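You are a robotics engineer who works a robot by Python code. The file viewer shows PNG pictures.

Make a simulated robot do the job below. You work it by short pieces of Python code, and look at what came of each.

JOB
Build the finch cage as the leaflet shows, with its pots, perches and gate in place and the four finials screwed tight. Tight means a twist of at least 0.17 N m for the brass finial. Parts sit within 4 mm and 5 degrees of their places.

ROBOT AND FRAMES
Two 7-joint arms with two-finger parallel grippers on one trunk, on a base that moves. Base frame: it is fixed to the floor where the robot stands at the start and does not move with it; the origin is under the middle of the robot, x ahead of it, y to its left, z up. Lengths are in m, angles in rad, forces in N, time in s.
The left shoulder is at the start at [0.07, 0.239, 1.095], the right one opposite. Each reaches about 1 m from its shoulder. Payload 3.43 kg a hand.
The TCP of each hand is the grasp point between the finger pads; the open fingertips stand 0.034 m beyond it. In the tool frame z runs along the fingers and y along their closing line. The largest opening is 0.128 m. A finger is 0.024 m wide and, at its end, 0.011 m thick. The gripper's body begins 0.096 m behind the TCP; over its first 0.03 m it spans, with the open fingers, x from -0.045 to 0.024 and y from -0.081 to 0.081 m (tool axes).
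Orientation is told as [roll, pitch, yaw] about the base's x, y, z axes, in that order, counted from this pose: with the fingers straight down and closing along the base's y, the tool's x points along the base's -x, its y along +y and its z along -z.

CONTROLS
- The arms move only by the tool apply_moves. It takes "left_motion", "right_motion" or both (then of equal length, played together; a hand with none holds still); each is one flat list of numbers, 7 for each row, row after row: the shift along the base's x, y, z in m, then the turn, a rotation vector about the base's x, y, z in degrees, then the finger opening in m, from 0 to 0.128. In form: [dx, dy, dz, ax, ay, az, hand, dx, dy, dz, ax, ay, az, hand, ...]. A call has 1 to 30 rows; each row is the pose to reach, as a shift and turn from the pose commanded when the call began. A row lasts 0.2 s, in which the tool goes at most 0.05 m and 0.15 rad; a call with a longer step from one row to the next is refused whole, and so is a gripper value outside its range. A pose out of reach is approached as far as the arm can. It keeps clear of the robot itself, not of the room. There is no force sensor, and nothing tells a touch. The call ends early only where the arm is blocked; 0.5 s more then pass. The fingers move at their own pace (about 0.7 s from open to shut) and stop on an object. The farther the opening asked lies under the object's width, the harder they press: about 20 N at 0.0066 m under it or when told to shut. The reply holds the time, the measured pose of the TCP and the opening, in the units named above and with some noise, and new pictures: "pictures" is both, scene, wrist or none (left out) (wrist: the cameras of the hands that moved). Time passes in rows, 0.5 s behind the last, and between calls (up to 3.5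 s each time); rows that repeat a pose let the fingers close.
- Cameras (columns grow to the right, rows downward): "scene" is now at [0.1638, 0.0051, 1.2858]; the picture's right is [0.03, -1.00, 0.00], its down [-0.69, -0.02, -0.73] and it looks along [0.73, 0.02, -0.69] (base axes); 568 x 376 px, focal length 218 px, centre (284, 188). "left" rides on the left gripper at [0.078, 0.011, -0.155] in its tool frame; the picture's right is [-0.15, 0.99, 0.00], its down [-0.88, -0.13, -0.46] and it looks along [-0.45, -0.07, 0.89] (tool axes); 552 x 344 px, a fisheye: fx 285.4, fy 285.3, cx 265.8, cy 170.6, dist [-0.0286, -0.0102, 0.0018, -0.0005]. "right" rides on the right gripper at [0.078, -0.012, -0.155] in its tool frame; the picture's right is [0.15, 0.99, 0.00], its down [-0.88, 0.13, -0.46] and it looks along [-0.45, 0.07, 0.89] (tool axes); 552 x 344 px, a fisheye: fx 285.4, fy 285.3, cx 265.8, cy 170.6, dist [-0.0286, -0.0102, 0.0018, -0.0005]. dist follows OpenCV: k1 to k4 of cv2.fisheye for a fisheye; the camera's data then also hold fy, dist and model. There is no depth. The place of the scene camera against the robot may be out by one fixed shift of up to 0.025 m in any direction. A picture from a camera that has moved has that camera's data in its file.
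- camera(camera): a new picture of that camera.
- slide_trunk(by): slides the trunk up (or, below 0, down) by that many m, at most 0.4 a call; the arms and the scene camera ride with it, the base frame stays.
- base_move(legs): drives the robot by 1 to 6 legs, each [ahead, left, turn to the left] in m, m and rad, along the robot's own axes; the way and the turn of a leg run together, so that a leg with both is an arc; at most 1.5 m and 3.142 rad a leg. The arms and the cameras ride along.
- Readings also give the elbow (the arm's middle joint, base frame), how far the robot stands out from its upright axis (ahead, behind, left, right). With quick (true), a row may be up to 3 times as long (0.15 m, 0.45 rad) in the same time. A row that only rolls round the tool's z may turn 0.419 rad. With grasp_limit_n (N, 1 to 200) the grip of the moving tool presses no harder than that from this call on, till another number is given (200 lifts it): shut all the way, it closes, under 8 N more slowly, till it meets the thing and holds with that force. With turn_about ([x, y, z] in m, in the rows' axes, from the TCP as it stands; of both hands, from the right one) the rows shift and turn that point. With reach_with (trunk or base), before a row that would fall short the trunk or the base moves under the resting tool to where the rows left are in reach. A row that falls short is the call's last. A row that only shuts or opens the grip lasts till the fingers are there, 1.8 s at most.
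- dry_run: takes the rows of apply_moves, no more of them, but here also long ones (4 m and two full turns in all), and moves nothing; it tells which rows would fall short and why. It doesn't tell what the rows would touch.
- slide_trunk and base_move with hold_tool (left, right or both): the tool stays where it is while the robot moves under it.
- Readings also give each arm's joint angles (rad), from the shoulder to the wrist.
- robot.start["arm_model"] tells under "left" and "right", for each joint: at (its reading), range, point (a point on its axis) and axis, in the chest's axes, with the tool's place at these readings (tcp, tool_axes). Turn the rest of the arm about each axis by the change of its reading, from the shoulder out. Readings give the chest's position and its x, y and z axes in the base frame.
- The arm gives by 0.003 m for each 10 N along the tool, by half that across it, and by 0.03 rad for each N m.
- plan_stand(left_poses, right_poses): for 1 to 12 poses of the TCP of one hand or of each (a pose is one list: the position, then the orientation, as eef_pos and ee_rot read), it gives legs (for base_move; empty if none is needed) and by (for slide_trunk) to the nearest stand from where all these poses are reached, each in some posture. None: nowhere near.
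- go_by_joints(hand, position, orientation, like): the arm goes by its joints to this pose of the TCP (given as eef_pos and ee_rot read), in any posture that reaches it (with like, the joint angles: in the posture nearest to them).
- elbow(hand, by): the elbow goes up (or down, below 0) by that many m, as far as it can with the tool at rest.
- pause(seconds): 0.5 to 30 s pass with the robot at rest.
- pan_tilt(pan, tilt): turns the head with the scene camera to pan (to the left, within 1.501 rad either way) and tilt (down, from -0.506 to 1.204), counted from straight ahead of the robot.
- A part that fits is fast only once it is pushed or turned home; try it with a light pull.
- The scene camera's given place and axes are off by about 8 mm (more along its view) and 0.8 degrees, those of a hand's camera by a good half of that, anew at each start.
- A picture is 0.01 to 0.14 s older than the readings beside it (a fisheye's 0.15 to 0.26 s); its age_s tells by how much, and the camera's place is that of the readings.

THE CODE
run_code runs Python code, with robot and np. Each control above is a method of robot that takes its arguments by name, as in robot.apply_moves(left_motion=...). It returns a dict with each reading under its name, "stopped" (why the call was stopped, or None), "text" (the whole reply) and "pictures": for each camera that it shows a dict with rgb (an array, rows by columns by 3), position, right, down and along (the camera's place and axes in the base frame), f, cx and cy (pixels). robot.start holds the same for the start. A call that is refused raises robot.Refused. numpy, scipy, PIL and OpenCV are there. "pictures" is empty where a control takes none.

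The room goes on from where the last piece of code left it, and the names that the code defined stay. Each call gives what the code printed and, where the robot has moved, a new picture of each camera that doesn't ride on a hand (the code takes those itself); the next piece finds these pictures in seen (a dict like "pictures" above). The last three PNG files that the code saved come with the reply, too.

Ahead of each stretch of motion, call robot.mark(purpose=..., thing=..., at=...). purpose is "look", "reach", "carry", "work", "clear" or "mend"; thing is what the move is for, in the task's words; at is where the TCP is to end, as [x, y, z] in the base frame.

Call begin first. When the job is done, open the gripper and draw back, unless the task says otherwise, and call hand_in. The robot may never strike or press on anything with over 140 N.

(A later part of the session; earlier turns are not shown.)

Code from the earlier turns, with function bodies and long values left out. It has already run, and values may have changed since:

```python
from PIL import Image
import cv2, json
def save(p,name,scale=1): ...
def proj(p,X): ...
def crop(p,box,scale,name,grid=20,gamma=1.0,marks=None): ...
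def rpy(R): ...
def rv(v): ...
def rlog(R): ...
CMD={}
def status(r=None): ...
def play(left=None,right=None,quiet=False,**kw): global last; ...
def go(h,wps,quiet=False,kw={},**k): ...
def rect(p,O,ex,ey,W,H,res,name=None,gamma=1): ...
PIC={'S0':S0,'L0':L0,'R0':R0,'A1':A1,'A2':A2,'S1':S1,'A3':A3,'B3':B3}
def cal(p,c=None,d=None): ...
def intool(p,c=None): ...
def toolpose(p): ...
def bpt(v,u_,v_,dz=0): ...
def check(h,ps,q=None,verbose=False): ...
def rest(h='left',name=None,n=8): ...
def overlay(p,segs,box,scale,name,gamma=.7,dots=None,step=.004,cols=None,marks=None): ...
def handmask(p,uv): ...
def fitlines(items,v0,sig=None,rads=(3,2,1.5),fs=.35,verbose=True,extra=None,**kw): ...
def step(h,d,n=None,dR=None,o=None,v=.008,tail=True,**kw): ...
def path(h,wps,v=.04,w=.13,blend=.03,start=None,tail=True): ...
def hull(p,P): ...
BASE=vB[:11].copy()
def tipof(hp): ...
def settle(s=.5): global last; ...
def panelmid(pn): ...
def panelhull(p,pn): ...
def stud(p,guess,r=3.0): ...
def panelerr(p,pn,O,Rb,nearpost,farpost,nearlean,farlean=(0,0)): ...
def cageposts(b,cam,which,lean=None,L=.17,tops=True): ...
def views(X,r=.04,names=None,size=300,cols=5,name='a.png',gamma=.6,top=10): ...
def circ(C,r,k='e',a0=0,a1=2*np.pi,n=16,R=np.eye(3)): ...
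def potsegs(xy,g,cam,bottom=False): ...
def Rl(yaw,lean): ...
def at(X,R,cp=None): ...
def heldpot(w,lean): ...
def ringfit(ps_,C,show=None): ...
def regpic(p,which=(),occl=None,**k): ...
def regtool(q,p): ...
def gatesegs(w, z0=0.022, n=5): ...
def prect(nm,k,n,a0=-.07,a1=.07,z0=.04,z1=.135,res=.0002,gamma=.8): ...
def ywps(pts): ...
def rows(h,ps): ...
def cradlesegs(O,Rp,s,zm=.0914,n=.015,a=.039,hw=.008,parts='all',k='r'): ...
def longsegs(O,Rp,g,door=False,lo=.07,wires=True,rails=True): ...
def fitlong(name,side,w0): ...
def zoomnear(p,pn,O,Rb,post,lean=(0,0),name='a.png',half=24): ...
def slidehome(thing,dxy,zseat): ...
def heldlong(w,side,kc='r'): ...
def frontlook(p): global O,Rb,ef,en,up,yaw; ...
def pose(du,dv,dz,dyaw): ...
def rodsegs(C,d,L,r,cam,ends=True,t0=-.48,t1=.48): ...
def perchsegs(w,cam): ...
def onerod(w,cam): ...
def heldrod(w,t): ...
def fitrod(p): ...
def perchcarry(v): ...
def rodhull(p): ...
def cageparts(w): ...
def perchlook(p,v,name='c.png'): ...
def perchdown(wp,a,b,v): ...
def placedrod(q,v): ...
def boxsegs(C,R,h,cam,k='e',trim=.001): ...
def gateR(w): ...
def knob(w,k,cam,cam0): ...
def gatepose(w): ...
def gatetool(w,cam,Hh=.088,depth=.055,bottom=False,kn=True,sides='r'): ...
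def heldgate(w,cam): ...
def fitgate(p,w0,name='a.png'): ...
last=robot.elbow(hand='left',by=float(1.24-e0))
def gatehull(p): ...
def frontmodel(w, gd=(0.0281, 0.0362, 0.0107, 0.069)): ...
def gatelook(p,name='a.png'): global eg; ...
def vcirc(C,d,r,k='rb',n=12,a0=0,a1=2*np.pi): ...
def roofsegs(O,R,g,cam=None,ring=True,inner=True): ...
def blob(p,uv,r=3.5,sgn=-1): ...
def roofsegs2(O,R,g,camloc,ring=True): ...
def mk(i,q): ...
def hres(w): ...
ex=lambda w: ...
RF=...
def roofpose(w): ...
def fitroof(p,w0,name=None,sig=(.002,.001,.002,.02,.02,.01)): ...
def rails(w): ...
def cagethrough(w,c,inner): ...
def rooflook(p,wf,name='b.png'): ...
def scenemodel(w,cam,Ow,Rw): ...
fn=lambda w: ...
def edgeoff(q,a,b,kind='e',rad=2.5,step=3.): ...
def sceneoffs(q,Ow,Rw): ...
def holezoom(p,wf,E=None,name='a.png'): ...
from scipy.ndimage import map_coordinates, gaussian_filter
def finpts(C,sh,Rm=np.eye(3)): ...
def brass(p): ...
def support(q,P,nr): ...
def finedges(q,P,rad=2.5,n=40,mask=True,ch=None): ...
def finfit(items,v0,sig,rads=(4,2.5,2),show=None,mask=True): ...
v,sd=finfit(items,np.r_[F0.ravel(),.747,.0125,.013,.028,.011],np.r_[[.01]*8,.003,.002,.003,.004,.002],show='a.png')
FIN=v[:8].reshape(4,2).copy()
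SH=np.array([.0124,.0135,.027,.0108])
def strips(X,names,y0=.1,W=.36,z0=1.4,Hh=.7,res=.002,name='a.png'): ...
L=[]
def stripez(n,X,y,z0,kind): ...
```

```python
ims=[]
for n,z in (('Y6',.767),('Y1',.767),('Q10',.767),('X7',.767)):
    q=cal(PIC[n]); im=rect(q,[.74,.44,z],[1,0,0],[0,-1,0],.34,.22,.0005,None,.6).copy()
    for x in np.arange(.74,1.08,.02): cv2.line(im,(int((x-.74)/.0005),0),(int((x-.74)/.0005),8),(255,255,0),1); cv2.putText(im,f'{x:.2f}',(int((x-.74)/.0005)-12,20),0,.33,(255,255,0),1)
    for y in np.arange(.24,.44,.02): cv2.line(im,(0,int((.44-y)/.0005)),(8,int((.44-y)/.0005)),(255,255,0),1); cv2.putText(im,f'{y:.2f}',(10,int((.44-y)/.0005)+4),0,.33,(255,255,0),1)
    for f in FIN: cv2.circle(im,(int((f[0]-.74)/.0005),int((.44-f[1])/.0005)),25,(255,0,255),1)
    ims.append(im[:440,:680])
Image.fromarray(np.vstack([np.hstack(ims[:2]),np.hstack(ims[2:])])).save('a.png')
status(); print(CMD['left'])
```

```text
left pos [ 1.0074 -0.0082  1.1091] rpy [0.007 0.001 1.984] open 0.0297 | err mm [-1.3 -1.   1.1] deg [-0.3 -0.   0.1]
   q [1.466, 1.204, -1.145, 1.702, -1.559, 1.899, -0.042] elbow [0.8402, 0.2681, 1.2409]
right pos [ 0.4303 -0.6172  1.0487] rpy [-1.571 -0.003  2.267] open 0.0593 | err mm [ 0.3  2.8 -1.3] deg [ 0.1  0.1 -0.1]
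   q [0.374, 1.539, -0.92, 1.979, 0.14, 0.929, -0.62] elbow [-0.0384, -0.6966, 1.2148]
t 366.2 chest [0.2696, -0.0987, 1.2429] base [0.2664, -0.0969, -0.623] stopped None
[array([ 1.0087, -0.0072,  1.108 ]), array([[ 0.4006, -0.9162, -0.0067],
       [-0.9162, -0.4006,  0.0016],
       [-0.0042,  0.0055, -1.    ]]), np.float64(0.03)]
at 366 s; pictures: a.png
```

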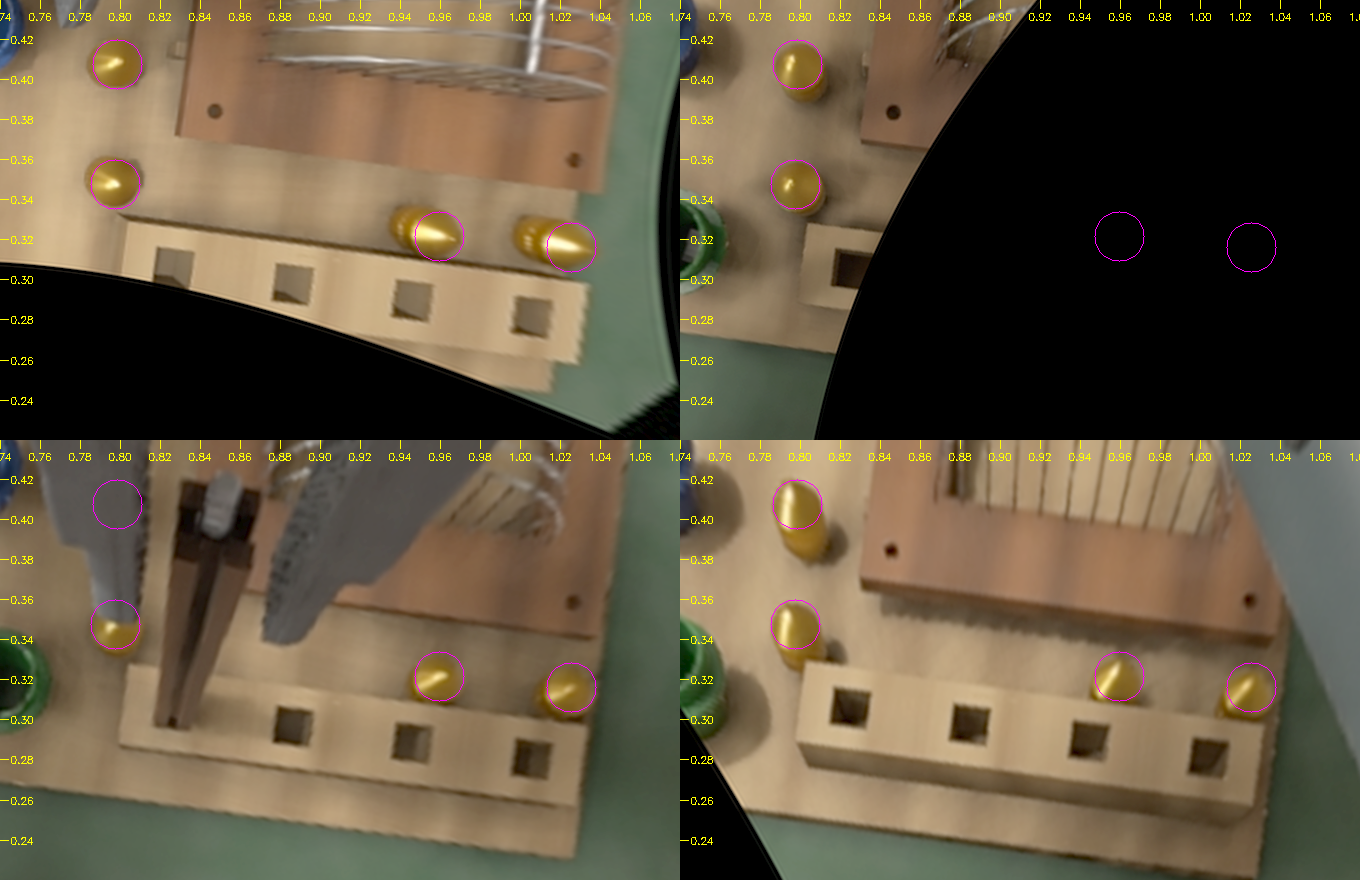

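```python
STUD={k:bpt(BASE,u,v_,0)[:2] for k,(u,v_) in dict(BR=(.09,-.12),FR=(-.09,-.12),BL=(.09,.12),FL=(-.09,.12)).items()}; print(STUD)
y0=np.degrees(rpy(CMD['left'][1])[2])
f=FIN[1]
w=ywps([(CMD['left'][0],y0),((.93,.16,1.10),150,.04),((f[0]+.02,f[1]-.06,.95),205,.042),((f[0],f[1],.835),222,.042)])
ps=path('left',w,v=.045,w=.14,blend=.06); o=check('left',ps)
print(np.round([x[0] for x in o][::3],2))
st=[ps[-1][0],ps[-1][1],.04]
ps2=path('left',[((f[0],f[1],.785),None,None)],start=st); o2=check('left',ps2,q=o[-1][0])
s=STUD['FL']
ps3=path('left',ywps([(ps2[-1][0],222),((f[0],f[1]-.02,.88),228),((.85,.2,1.035),275),((s[0],s[1],1.03),298)]),start=ps2[-1],v=.045,w=.14,blend=.05); o3=check('left',ps3,q=o2[-1][0])
print(np.round([x[0] for x in o3][::3],2))
```

```text
{'BR': array([ 1.1385, -0.0807]), 'FR': array([ 0.9737, -0.1531]), 'BL': array([1.042, 0.139]), 'FL': array([0.8772, 0.0666])}
check left: rows 17 shelf gap elbow 0.113 fore 0.028 leaflet gap 0.171 elbow z 1.239..1.291 miss 0.0000 joint margin [1.51 0.43 0.56 0.44 1.2  0.11 1.88] end q [ 1.38  2.11 -2.01  1.87 -1.66  0.97  1.12] elbow [0.528 0.48  1.267]
[[ 1.46  1.25 -1.14  1.74 -1.54  1.9   0.03]
 [ 1.41  1.55 -1.14  1.92 -1.47  1.83  0.35]
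 [ 1.35  1.83 -1.26  2.04 -1.48  1.64  0.6 ]
 [ 1.32  2.04 -1.49  2.07 -1.54  1.39  0.83]
 [ 1.33  2.14 -1.78  1.99 -1.62  1.14  1.03]
 [ 1.38  2.11 -2.    1.87 -1.66  0.97  1.12]]
check left: rows 3 shelf gap elbow 0.293 fore 0.280 leaflet gap 0.166 elbow z 1.250..1.259 miss 0.0000 joint margin [1.54 0.49 0.39 0.67 1.17 1.1  1.86] end q [ 1.43  2.04 -2.17  1.8  -1.69  0.85  1.14] elbow [0.554 0.476 1.25 ]
check left: rows 14 shelf gap elbow 0.073 fore 0.018 leaflet gap 0.165 elbow z 1.258..1.542 miss 0.0089 joint margin [0.83 0.11 0.47 0.29 1.18 0.41 0.02] end q [-0.32  2.46 -0.35  2.2  -0.99  0.58  2.98] elbow [0.732 0.207 1.542]
[[ 1.4   2.07 -2.09  1.85 -1.69  0.91  1.18]
 [ 1.35  2.13 -1.75  2.05 -1.64  1.19  1.57]
 [ 1.36  2.   -1.49  2.18 -1.56  1.43  2.24]
 [ 1.38  1.74 -1.32  2.22 -1.51  1.6   2.93]
 [-0.32  2.45 -0.35  2.2  -0.99  0.58  2.98]]
at 366 s; pictures: none, as the robot has not moved
```

```python
robot.mark(purpose='reach',thing='first finial',at=[float(f[0]),float(f[1]),.785])
play(left=ps); settle(); p=rest('left','N1'); save(p,'b.png',2)
q=cal(p)
v,sd=finfit([(q,lambda w:finpts([w[0],w[1],w[2]],SH))],[f[0],f[1],.747],[.01,.01,.0015],show='a.png'); print(v,sd)
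```

```text
left pos [0.7985 0.4098 0.8371] rpy [-0.006 -0.001 -2.411] open 0.0419 | err mm [-0.2  2.2  2.1] deg [ 0.2  0.3 -0.1]
   q [1.381, 2.11, -1.998, 1.864, -1.655, 0.983, 1.114] elbow [0.5299, 0.4794, 1.2635]
right pos [ 0.4304 -0.6167  1.049 ] rpy [-1.569 -0.003  2.267] open 0.0593 | err mm [ 0.4  3.3 -1. ] deg [ 0.1  0.2 -0.1]
   q [0.379, 1.539, -0.916, 1.977, 0.136, 0.927, -0.609] elbow [-0.0413, -0.6995, 1.2119]
t 370.0 chest [0.2666, -0.0957, 1.2404] base [0.2664, -0.0969, -0.623] stopped None
settled [0.7988 0.4096 0.8372] err mm [0.1 2.  2.2] deg [ 0.22  0.27 -0.14] t 370.5
rest left [0.7994 0.4095 0.8371] err mm [0.7 2.  2.1] deg [ 0.32  0.29 -0.1 ]
n [39] med [0.15]
[0.8    0.4075 0.748 ] [0.0003 0.0002 0.001 ]
at 370 s; pictures: scene, b.png, a.png
```

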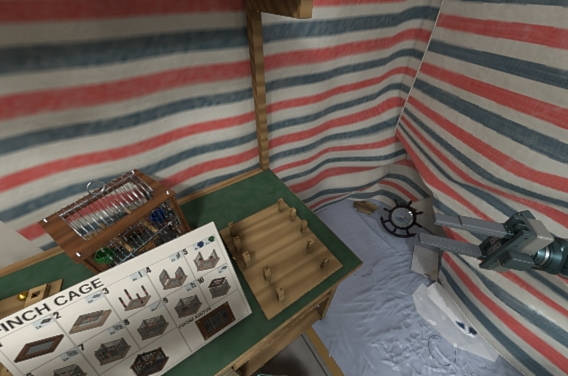

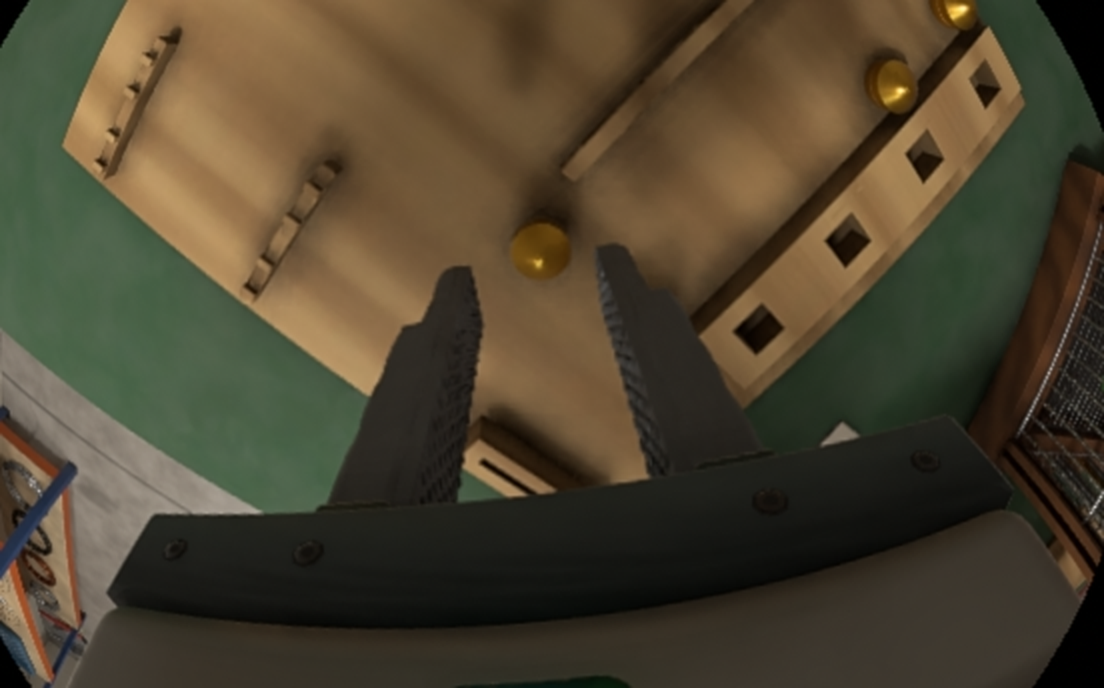

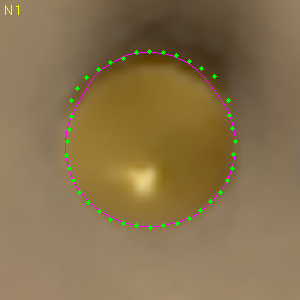

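```python
items=[(cal(PIC[n]),(lambda w:finpts([w[0],w[1],w[2]],SH))) for n in ('N1','Y7','Y6','Y2','Y1')]
v,sd=finfit(items,[f[0],f[1],.747],[.01,.01,.003]); print(v,sd)
P,R=toolpose(p); c=CMD['left']
tgt=np.array([.7997,.4075,.785])
go('left',[(tgt-(P-c[0])*[1,1,.6],rv(-rlog(R@c[1].T)*[1,1,0])@c[1],.038)],v=.018,quiet=True); settle(); p=rest('left','N2')
def fintool(p,z0=.037,sz=.003,show='a.png',sh=None,tilt=.001,xy=(0,0)):
    """finial's foot in the tool frame"""
    q=intool(p); q['raw']=p; Rm=np.diag([1,-1,-1.])
    v,sd=finfit([(q,lambda w:finpts(w[:3],SH if sh is None else sh,rv([w[3],w[4],0])@Rm))],[xy[0],xy[1],z0,0,0],[.005,.005,sz,tilt,tilt],show=show)
    print('in tool mm',np.round(v[:3]*1e3,2),'tilt deg',np.round(np.degrees(v[3:]),1),'sd',np.round(sd[:3]*1e3,2)); return v
fintool(p); crop(p,(200,100,340,220),7,'b.png',gamma=.6)
```

```text
n [38, 39, 40, 40, 37] med [0.7, 0.24, 1.13, 0.55, 0.76]
[0.7997 0.4078 0.7496] [0.0001 0.0001 0.0002]
settled [0.7988 0.408  0.7845] err mm [-0.2  2.5  0.8] deg [ 0.27  0.09 -0.2 ] t 372.3
rest left [0.7982 0.4079 0.7852] err mm [-0.7  2.4  1.5] deg [ 0.27  0.01 -0.18]
n [40] med [0.13]
in tool mm [-1.38  0.32 37.56] tilt deg [ 0. -0.] sd [0.38 0.09 0.83]
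at 372 s; pictures: scene, a.png, b.png
```

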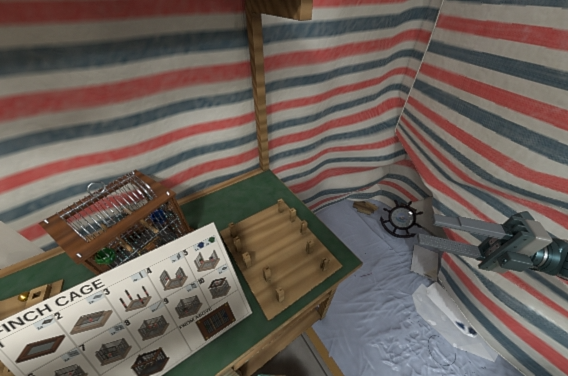

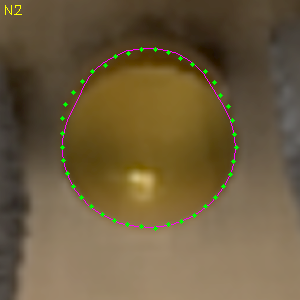

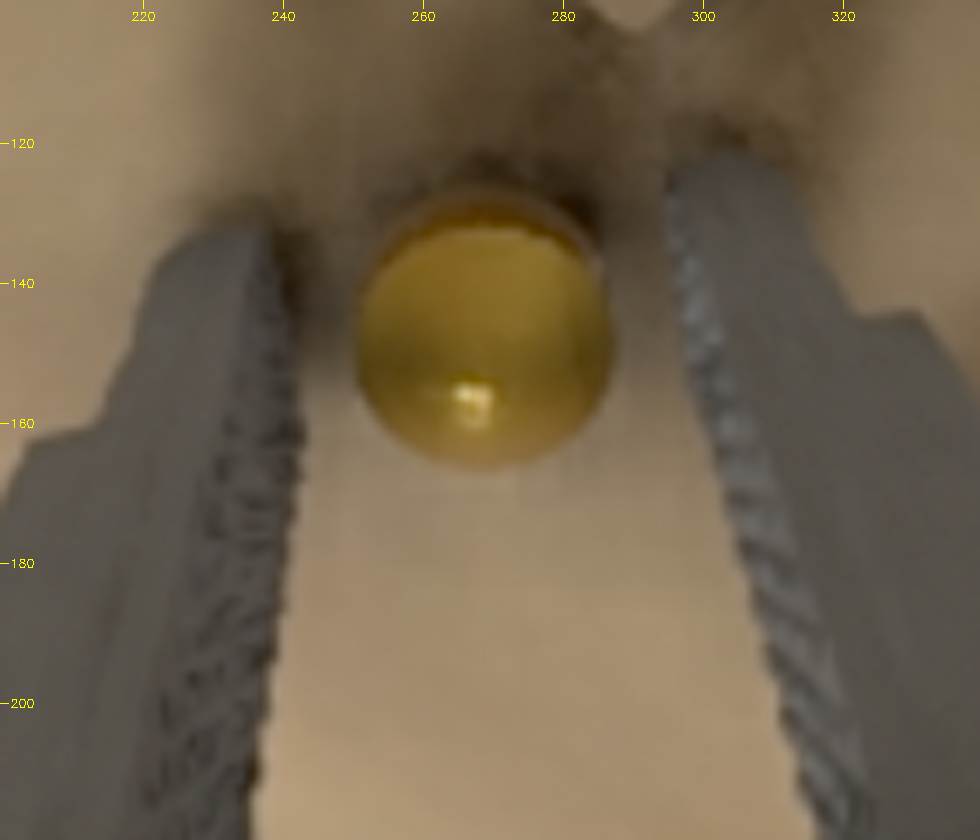

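```python
items=[(cal(PIC[n]),(lambda w:finpts([w[0],w[1],w[2]],SH))) for n in ('N1','N2')]
v,sd=finfit(items,[f[0],f[1],.747],[.01,.01,.003]); print(v,sd)
c=CMD['left']; d=c[1]@np.array([-.0011,.0002,0])
play(left=[[c[0]+d,c[1],.032],[c[0]+d,c[1],0]],grasp_limit_n=12,quiet=True); settle(); p=rest('left','N3'); print(last['left_opening'])
fintool(p); crop(p,(200,100,340,220),7,'b.png',gamma=.6)
```

```text
n [38, 32] med [0.79, 0.55]
[0.8007 0.409  0.7546] [0.0003 0.0002 0.0009]
settled [0.7982 0.4065 0.7846] err mm [-0.1  1.9  0.9] deg [ 0.28  0.25 -0.2 ] t 373.7
rest left [0.7982 0.4055 0.7846] err mm [-0.1  0.9  0.9] deg [ 0.26  0.08 -0.11]
0.0254
n [23] med [0.26]
in tool mm [-1.18  0.03 40.01] tilt deg [-0. -0.] sd [0.46 0.15 1.21]
at 374 s; pictures: scene, a.png, b.png
```

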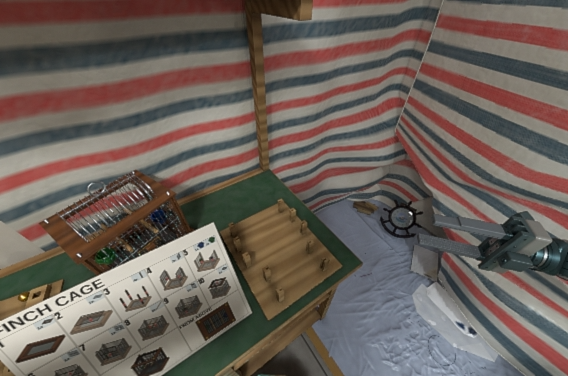

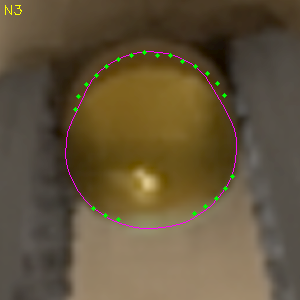

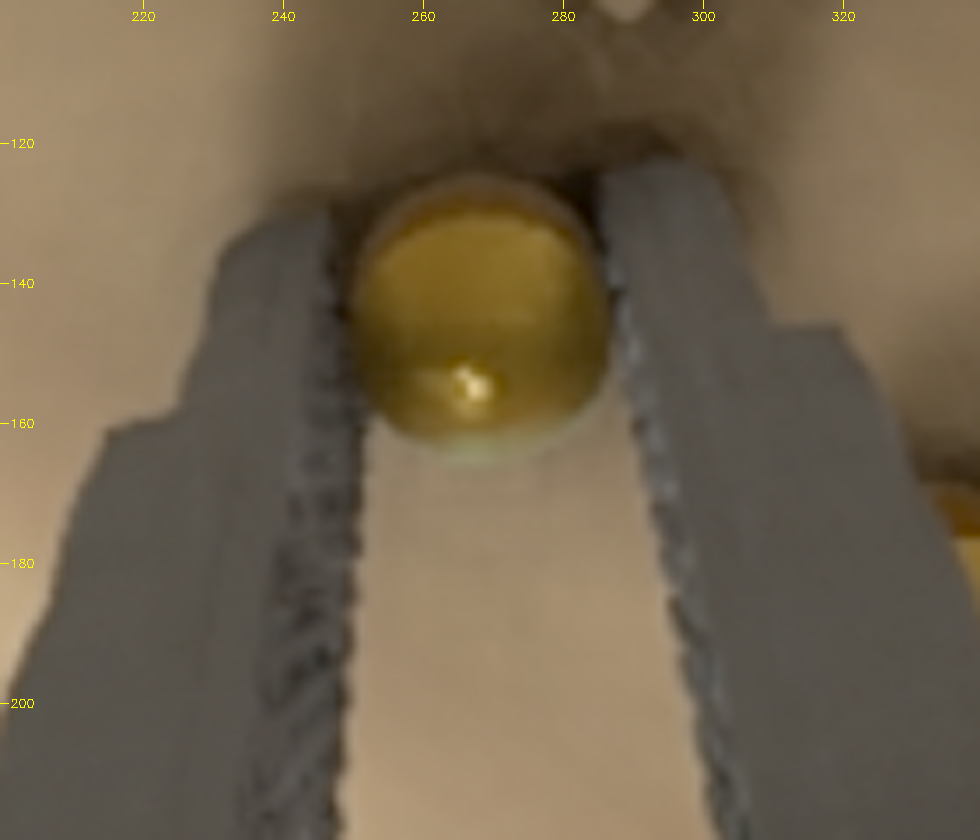

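```python
def carry(k,yaw,z=1.057,via=None,v=.045):
    c=CMD['left']; y0=np.degrees(rpy(c[1])[2]); y0+=360*np.round((yaw-60-y0)/360); s=STUD[k]; a=c[0]
    pts=[(a,y0),(a+[0,0,.06],y0)]+[(pv,y0+(yaw-y0)*t) for pv,t in via]+[((s[0],s[1],z),yaw)]
    return path('left',ywps(pts),v=v,w=.14,blend=.045)
for yaw in (275,282):
    ps=carry('FL',yaw,via=[((.85,.24,1.04),.6)]); o=check('left',ps)
print(np.round([np.r_[p_[0],x[0]] for p_,x in zip(ps,o)],2))
```

```text
check left: rows 14 shelf gap elbow 0.141 fore 0.079 leaflet gap 0.167 elbow z 1.248..1.277 miss 0.0000 joint margin [1.54 0.44 0.46 0.31 1.17 0.3  0.06] end q [ 1.42  1.53 -1.26  2.19 -1.48  1.71  2.94] elbow [0.749 0.376 1.248]
check left: rows 14 shelf gap elbow 0.141 fore 0.079 leaflet gap 0.167 elbow z 1.229..1.277 miss 0.0000 joint margin [-7.86  0.44 -6.64  0.31  1.17  0.24 -0.06] end q [-7.96  1.61  8.12  2.19 -1.48  1.71  3.06] elbow [0.749 0.376 1.249]
[[ 0.8   0.4   0.81  1.43  2.08 -2.11  1.84 -1.69  0.92  1.14]
 [ 0.8   0.39  0.85  1.4   2.11 -1.98  1.91 -1.67  1.02  1.18]
 [ 0.81  0.37  0.88  1.38  2.12 -1.86  1.97 -1.66  1.12  1.34]
 [ 0.82  0.34  0.92  1.38  2.11 -1.76  2.04 -1.64  1.21  1.52]
 [ 0.83  0.32  0.95  1.38  2.09 -1.65  2.09 -1.61  1.31  1.69]
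 [ 0.83  0.29  0.98  1.38  2.05 -1.55  2.12 -1.57  1.41  1.87]
 [ 0.84  0.26  1.01  1.39  2.   -1.44  2.14 -1.53  1.5   2.05]
 [ 0.85  0.23  1.04  1.4   1.93 -1.37  2.17 -1.5   1.57  2.25]
 [ 0.86  0.19  1.05  1.4   1.84 -1.32  2.19 -1.48  1.62  2.47]
 [ 0.87  0.14  1.05  1.4   1.73 -1.29  2.2  -1.48  1.65  2.69]
 [ 0.87  0.1   1.05  1.41  1.62 -1.27  2.2  -1.48  1.68  2.91]
 [ 0.88  0.08  1.06 -9.01  1.63  9.2   2.19 -1.5   1.76  3.03]
 [ 0.88  0.07  1.06 -7.96  1.61  8.12  2.19 -1.48  1.7   3.06]
 [ 0.88  0.07  1.06 -7.96  1.61  8.12  2.19 -1.48  1.71  3.06]]
at 374 s; pictures: none, as the robot has not moved
```

```python
ps=carry('FL',270,via=[((.85,.24,1.04),.6)]); o=check('left',ps)
s=STUD['FL']; robot.mark(purpose='carry',thing='first finial',at=[float(s[0]),float(s[1]),1.012])
play(left=ps); settle(); p=rest('left','N4'); save(p,'c.png',2)
fintool(p,sz=.0005); crop(p,(180,60,360,220),6,'b.png',gamma=.6,marks=[proj(cal(p),[s[0],s[1],.9795])])
```

```text
check left: rows 14 shelf gap elbow 0.141 fore 0.079 leaflet gap 0.167 elbow z 1.248..1.277 miss 0.0000 joint margin [1.54 0.44 0.46 0.31 1.17 0.3  0.15] end q [ 1.42  1.53 -1.26  2.19 -1.48  1.71  2.85] elbow [0.749 0.376 1.248]
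left pos [0.8796 0.0677 1.0584] rpy [-0.009  0.007 -1.571] open 0.0254 | err mm [2.4 1.1 1.4] deg [ 0.4  0.5 -0. ]
   q [1.379, 1.534, -1.213, 2.178, -1.477, 1.716, 2.843] elbow [0.7503, 0.3781, 1.2497]
right pos [ 0.4302 -0.6169  1.0488] rpy [-1.569 -0.003  2.267] open 0.0593 | err mm [ 0.2  3.1 -1.2] deg [ 0.1  0.2 -0.1]
   q [0.374, 1.538, -0.922, 1.976, 0.138, 0.929, -0.618] elbow [-0.0395, -0.6983, 1.2163]
t 376.9 chest [0.2679, -0.0967, 1.2432] base [0.2664, -0.0969, -0.623] stopped None
settled [0.8797 0.0676 1.0585] err mm [2.5 1.  1.5] deg [ 0.4   0.52 -0.12] t 377.4
rest left [0.8795 0.0676 1.0586] err mm [2.3 1.  1.6] deg [ 0.28  0.52 -0.13]
n [27] med [0.4]
in tool mm [ 0.16  0.41 37.27] tilt deg [-0. -0.] sd [0.22 0.13 0.46]
at 377 s; pictures: scene, c.png, a.png, b.png
```

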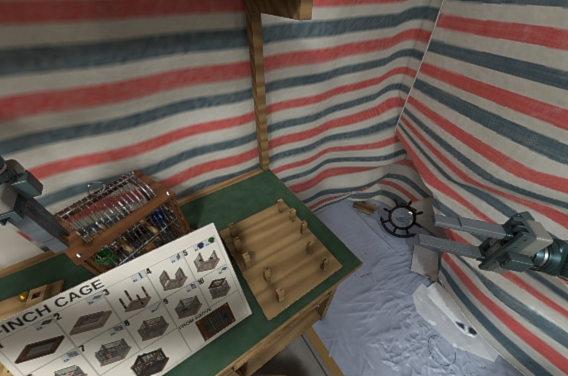

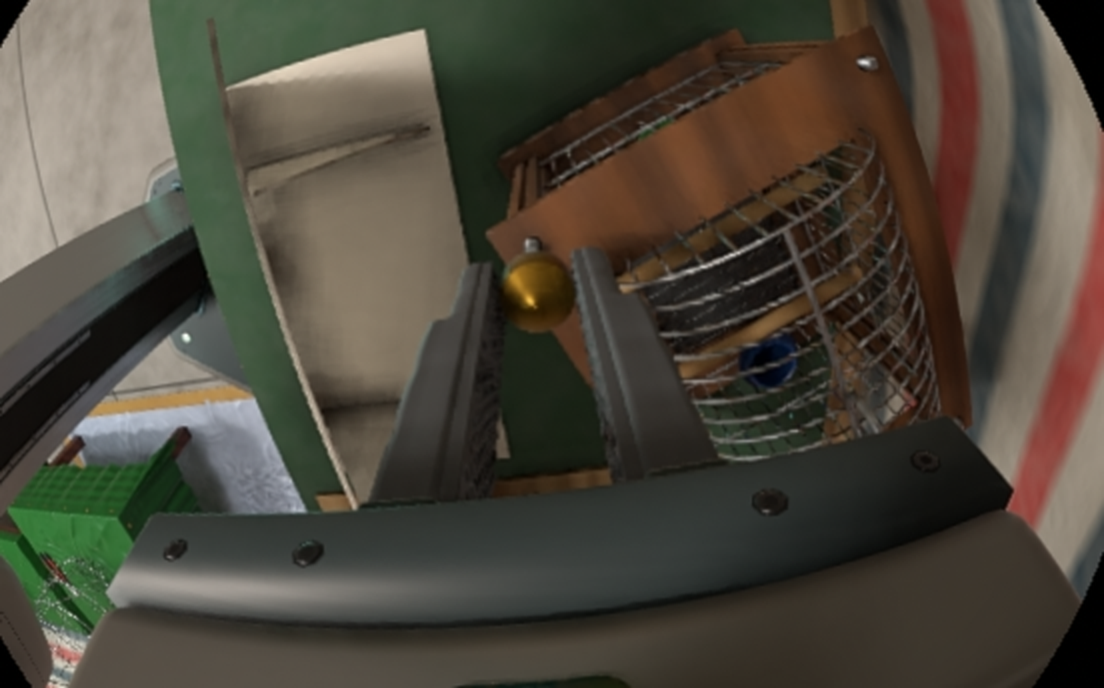

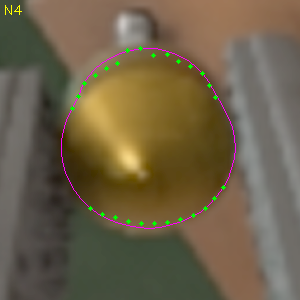

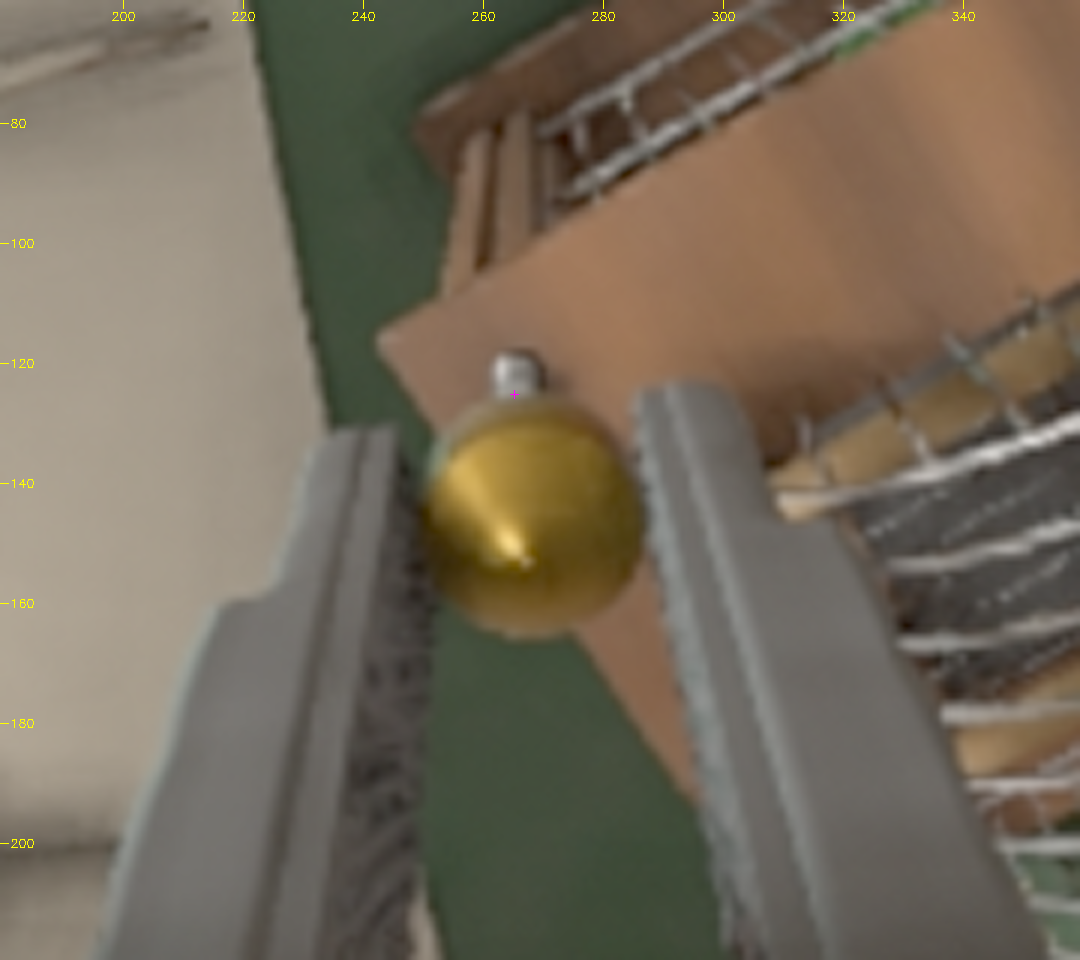

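```python
ROOF=np.array([BASE[0],BASE[1],.9713,BASE[2]]); UV=dict(BR=(.09,-.12),FR=(-.09,-.12),BL=(.09,.12),FL=(-.09,.12))
def finhull(q,P,R,ft=(0,0,.037)):
    return hull(q,finpts(P+R@np.array(ft),SH*[1.08,1,1.05,1.15]))
def rooffit(p,k,held=True,show=None,done=(),box=(150,20,450,240),sc=3.5,sz=.001,g0=None):
    """roof pose as seen in p: returns the stud's foot (nominal place in the roof) in base frame of this picture, and R"""
    q=cal(p); P,R=toolpose(p); c=q['position']; S0=np.r_[STUD[k],ROOF[2]] if g0 is None else np.array(g0); R0_=rv([0,0,ROOF[3]]); loc=np.r_[UV[k],0]
    pose=lambda w:(w[:3]-rv(w[3:6])@R0_@loc,rv(w[3:6])@R0_)
    O,Rr=pose(np.r_[S0,0,0,0]); cl=Rr.T@(c-O)
    occ=([finhull(q,P,R)] if held else [])+[hull(q,finpts(O+Rr@np.r_[UV[j],0],SH*1.1)) for j in done]
    fn=lambda w:roofsegs2(*pose(w),RF[4:12],cl,ring=False)
    w,sd,d=fitlines([(q,fn)],np.r_[S0,0,0,0],[.004,.004,sz,.004,.004,.01],occl=occ,verbose=False)
    print('roof: stud place',np.round(w[:3],4),'rot deg',np.round(np.degrees(w[3:]),2),'sd mm',np.round(sd[:3]*1e3,2),'n',len(d[0]),'| in tool mm',np.round(R.T@(w[:3]-P)*1e3,2))
    if show: overlay(q,fn(w)+circ(w[:3],.003,n=8),box,sc,show,dots=d[0],step=.008)
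    return w
w4=rooffit(p,'FL',show='a.png')
q=cal(p); t_=np.linspace(0,2*np.pi,24)
ims=[overlay(q,circ(w4[:3],.003,n=12)+circ(w4[:3]+[0,0,.008],.003,n=12),(250,108,282,134),24,None,step=.001),overlay(q,[],(250,108,282,134),24,None)]
Image.fromarray(np.hstack(ims)).save('b.png')
```

```text
roof: stud place [0.8778 0.0676 0.9713] rot deg [ 0.04 -0.14 -0.09] sd mm [0.12 0.15 0.34] n 113 | in tool mm [-0.35 -0.9  87.38]
at 377 s; pictures: a.png, b.png
```

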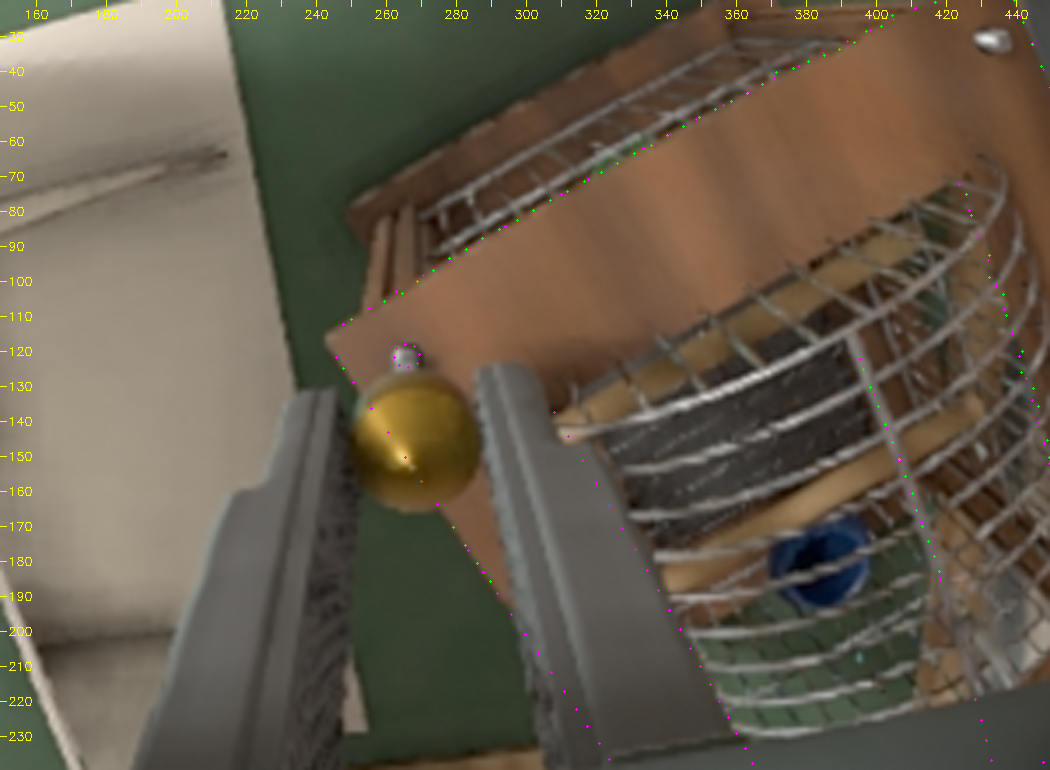

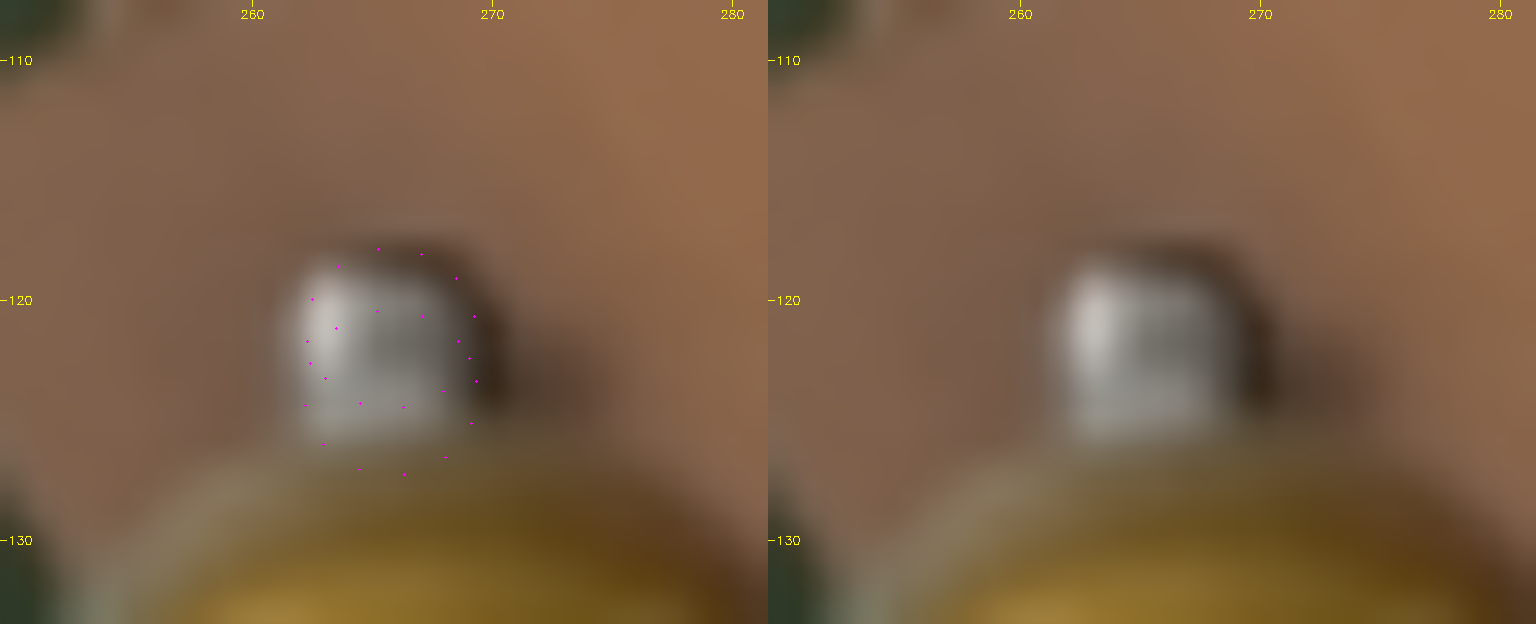

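```python
def aim(p,S,zfoot,ft,level=True):
    """command that puts the finial's foot over S at height zfoot"""
    P,R=toolpose(p); c=CMD['left']; ez=R[:,2]; dr=np.cross(ez,[0,0,-1.]) if level else np.zeros(3)
    Rn=rv(dr)@R; T=np.r_[S[:2],zfoot]-Rn@np.array(ft)
    return c[0]+T-P,rv(dr)@c[1]
def footerr(p,S,ft):
    P,R=toolpose(p); F=P+R@np.array(ft); print('foot - stud foot mm',np.round((F-S)*1e3,2),'tilt deg',np.round(np.degrees(np.cross([0,0,-1.],R[:,2]))[:2],2)); return F-S
FT=np.array([.0002,.0002,.037]); dS=np.array([-.0005,-.0005,0])
T,Rc=aim(p,w4[:3]+dS,.9838,FT); print(T-CMD['left'][0])
go('left',[(T,Rc,None)],v=.014,quiet=True); settle(); p=rest('left','N5')
w5=rooffit(p,'FL',show='a.png'); footerr(p,w5[:3]+dS,FT); fintool(p,sz=.0005,show='b.png')
```

```text
[-0.0024 -0.0006 -0.0378]
settled [0.8752 0.0669 1.0187] err mm [ 0.4  0.9 -0.5] deg [ 0.05  0.35 -0.01] t 379.4
rest left [0.8739 0.0657 1.0205] err mm [-0.9 -0.3  1.3] deg [ 0.07  0.41 -0.08]
roof: stud place [0.8771 0.0678 0.9726] rot deg [-0.08  0.14  0.01] sd mm [0.11 0.13 0.27] n 124 | in tool mm [ 2.24  3.04 47.83]
foot - stud foot mm [-2.36 -1.49 10.83] tilt deg [-0.22 -0.11]
n [26] med [0.43]
in tool mm [ 0.14  0.23 37.29] tilt deg [-0. -0.] sd [0.22 0.13 0.46]
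at 379 s; pictures: scene, a.png, b.png
```

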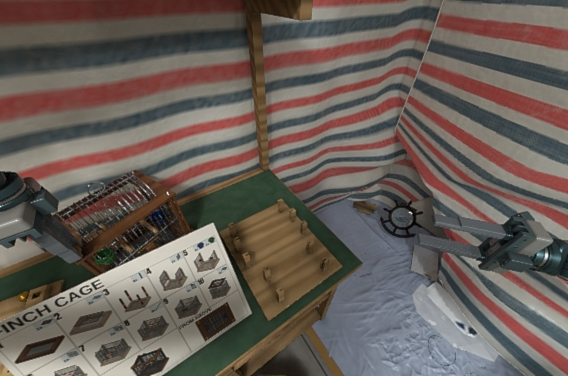

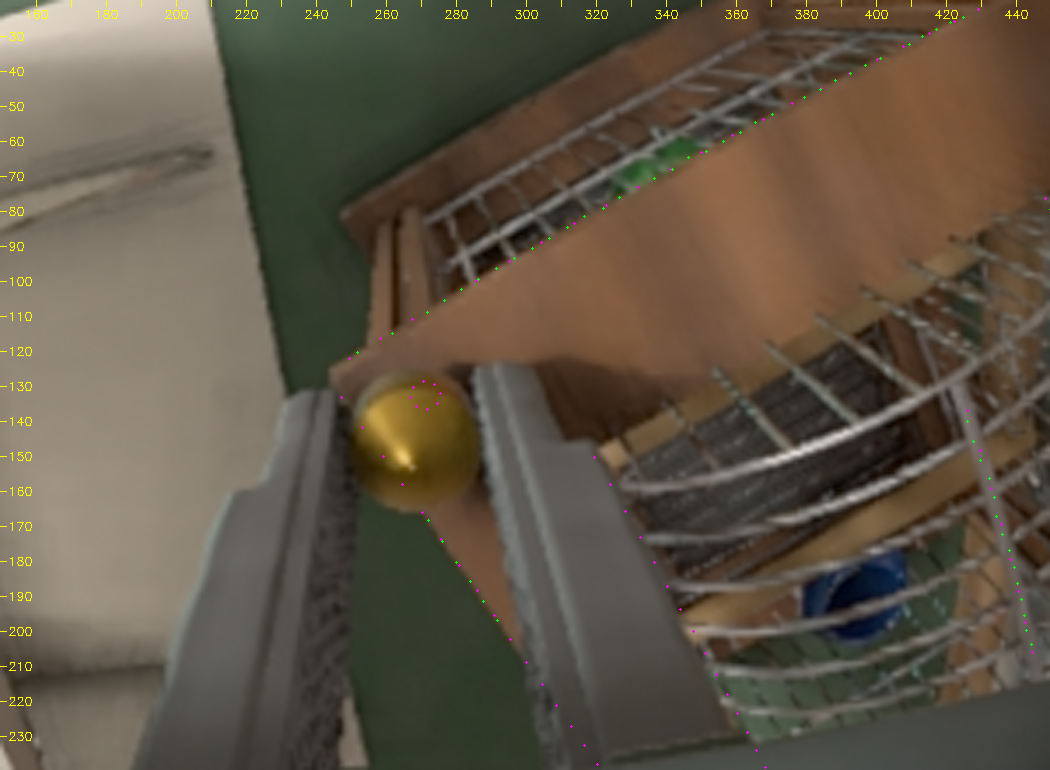

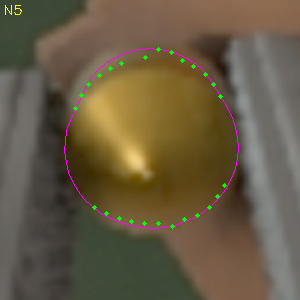

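```python
step('left',[.0023,.0015,0],n=1); settle(); p=rest('left','N6')
w6=rooffit(p,'FL',show='a.png'); e=footerr(p,w6[:3]+dS,FT)
```

```text
step -> [0.8769 0.0676 1.0205] err mm [-0.2  0.1  1.3] deg [ 0.05  0.35 -0.01] open 0.0254 elbow [0.7444, 0.3827, 1.2438] t 380.2
settled [0.8769 0.0677 1.0204] err mm [-0.2  0.2  1.2] deg [ 0.05  0.35 -0.01] t 380.7
rest left [0.8769 0.0679 1.0192] err mm [-0.2  0.4  0. ] deg [ 0.17  0.31 -0.09]
roof: stud place [0.8771 0.0681 0.9711] rot deg [ 0.14 -0.04  0.01] sd mm [0.1  0.13 0.27] n 116 | in tool mm [ 0.34 -0.01 48.13]
foot - stud foot mm [ 0.67  0.38 11.13] tilt deg [-0.12 -0.21]
at 381 s; pictures: scene, a.png
```

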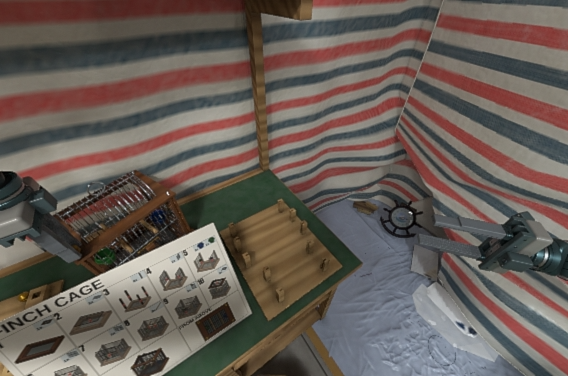

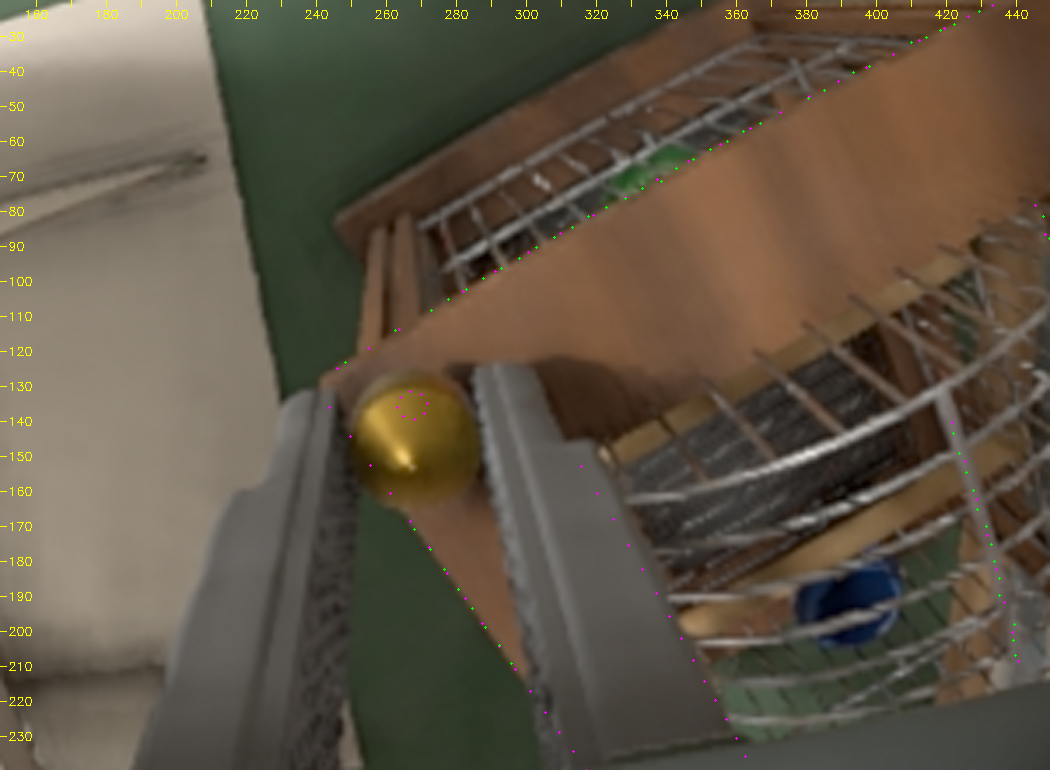

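```python
step('left',[-.0002,0,-.0055],n=2); settle(); p=rest('left','N7')
w7=rooffit(p,'FL',show='a.png'); e=footerr(p,w7[:3]+dS,FT); fintool(p,sz=.0005,show='b.png')
```

```text
step -> [0.8764 0.0675 1.0132] err mm [-0.5  0.  -0.5] deg [ 0.05  0.35 -0.01] open 0.0254 elbow [0.7444, 0.3827, 1.2438] t 381.8
settled [0.8782 0.0675 1.0116] err mm [ 1.3  0.  -2.1] deg [ 0.05  0.35 -0.01] t 382.3
rest left [0.8781 0.0674 1.0126] err mm [ 1.2 -0.1 -1. ] deg [-0.01  0.29 -0.09]
roof: stud place [0.8789 0.0686 0.9717] rot deg [-0.06  0.03 -0.16] sd mm [0.1  0.12 0.24] n 124 | in tool mm [ 1.43  0.6  40.88]
foot - stud foot mm [ 0.08 -0.71  3.89] tilt deg [-0.29 -0.23]
n [25] med [0.29]
in tool mm [ 0.42  0.14 37.27] tilt deg [ 0. -0.] sd [0.23 0.14 0.47]
at 382 s; pictures: scene, a.png, b.png
```

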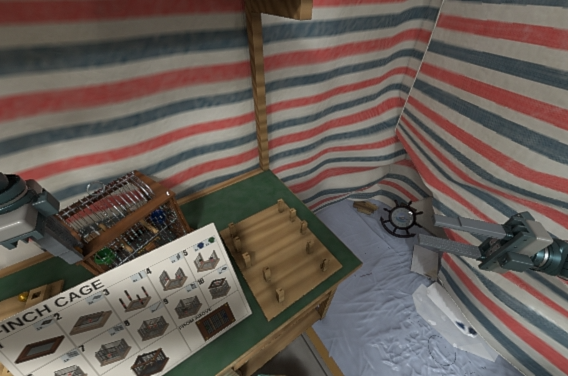

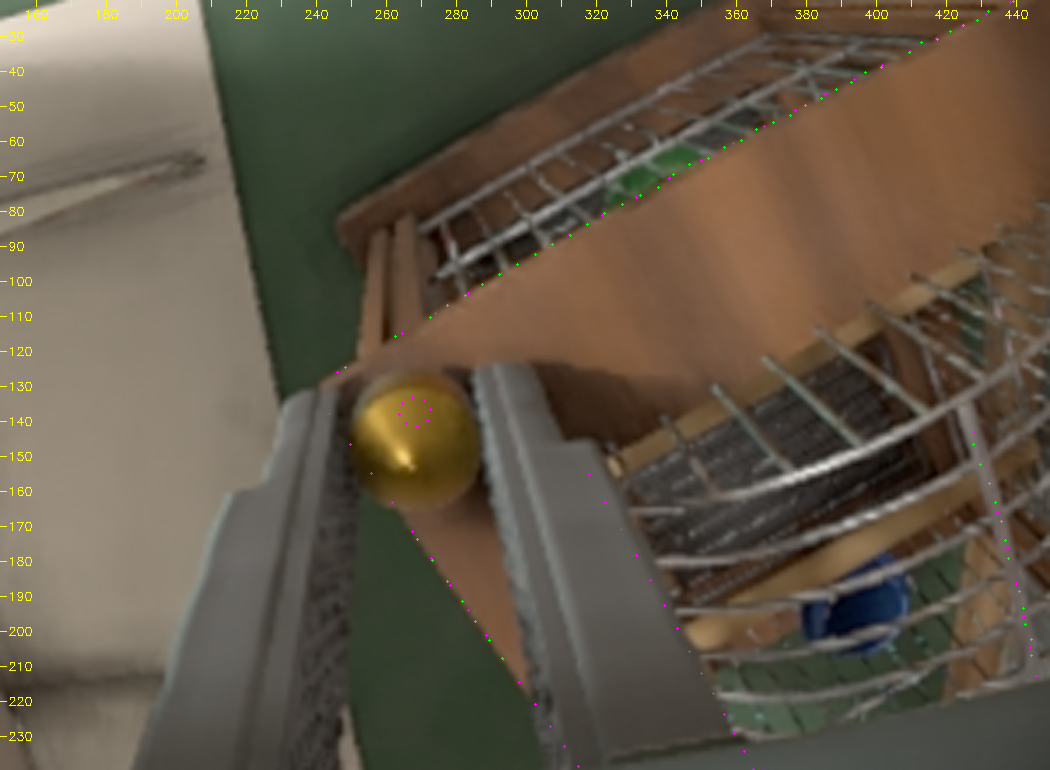

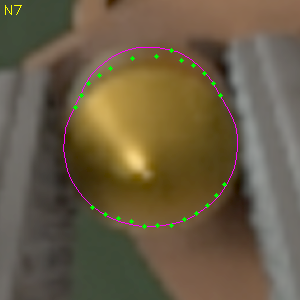

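```python
robot.mark(purpose='work',thing='first finial',at=[float(s[0]),float(s[1]),1.008])
step('left',[0,.0003,-.003],n=1); settle(); p=rest('left','N8')
w8=rooffit(p,'FL',show='a.png'); e=footerr(p,w8[:3]+dS,FT); fintool(p,sz=.0005,show='b.png'); print(last['left_joint angles'],last['left_opening'])
```

```text
step -> [0.8766 0.0673 1.0129] err mm [-0.3 -0.5  2.2] deg [ 0.05  0.23 -0.01] open 0.0254 elbow [0.7444, 0.3827, 1.2438] t 382.8
settled [0.8766 0.0673 1.0129] err mm [-0.3 -0.5  2.2] deg [ 0.05  0.23 -0.01] t 383.3
rest left [0.8767 0.0672 1.0129] err mm [-0.2 -0.5  2.3] deg [ 0.04  0.19 -0.01]
roof: stud place [0.8775 0.0684 0.9718] rot deg [-0.01 -0.05 -0.07] sd mm [0.1  0.12 0.25] n 122 | in tool mm [ 1.36  0.55 41.11]
foot - stud foot mm [ 0.13 -0.64  4.11] tilt deg [-0.24 -0.33]
n [23] med [0.19]
in tool mm [ 0.52  0.05 37.14] tilt deg [ 0. -0.] sd [0.23 0.12 0.46]
[1.29, 1.555, -1.267, 2.204, -1.566, 1.585, 2.841] 0.0254
at 383 s; pictures: scene, a.png, b.png
```

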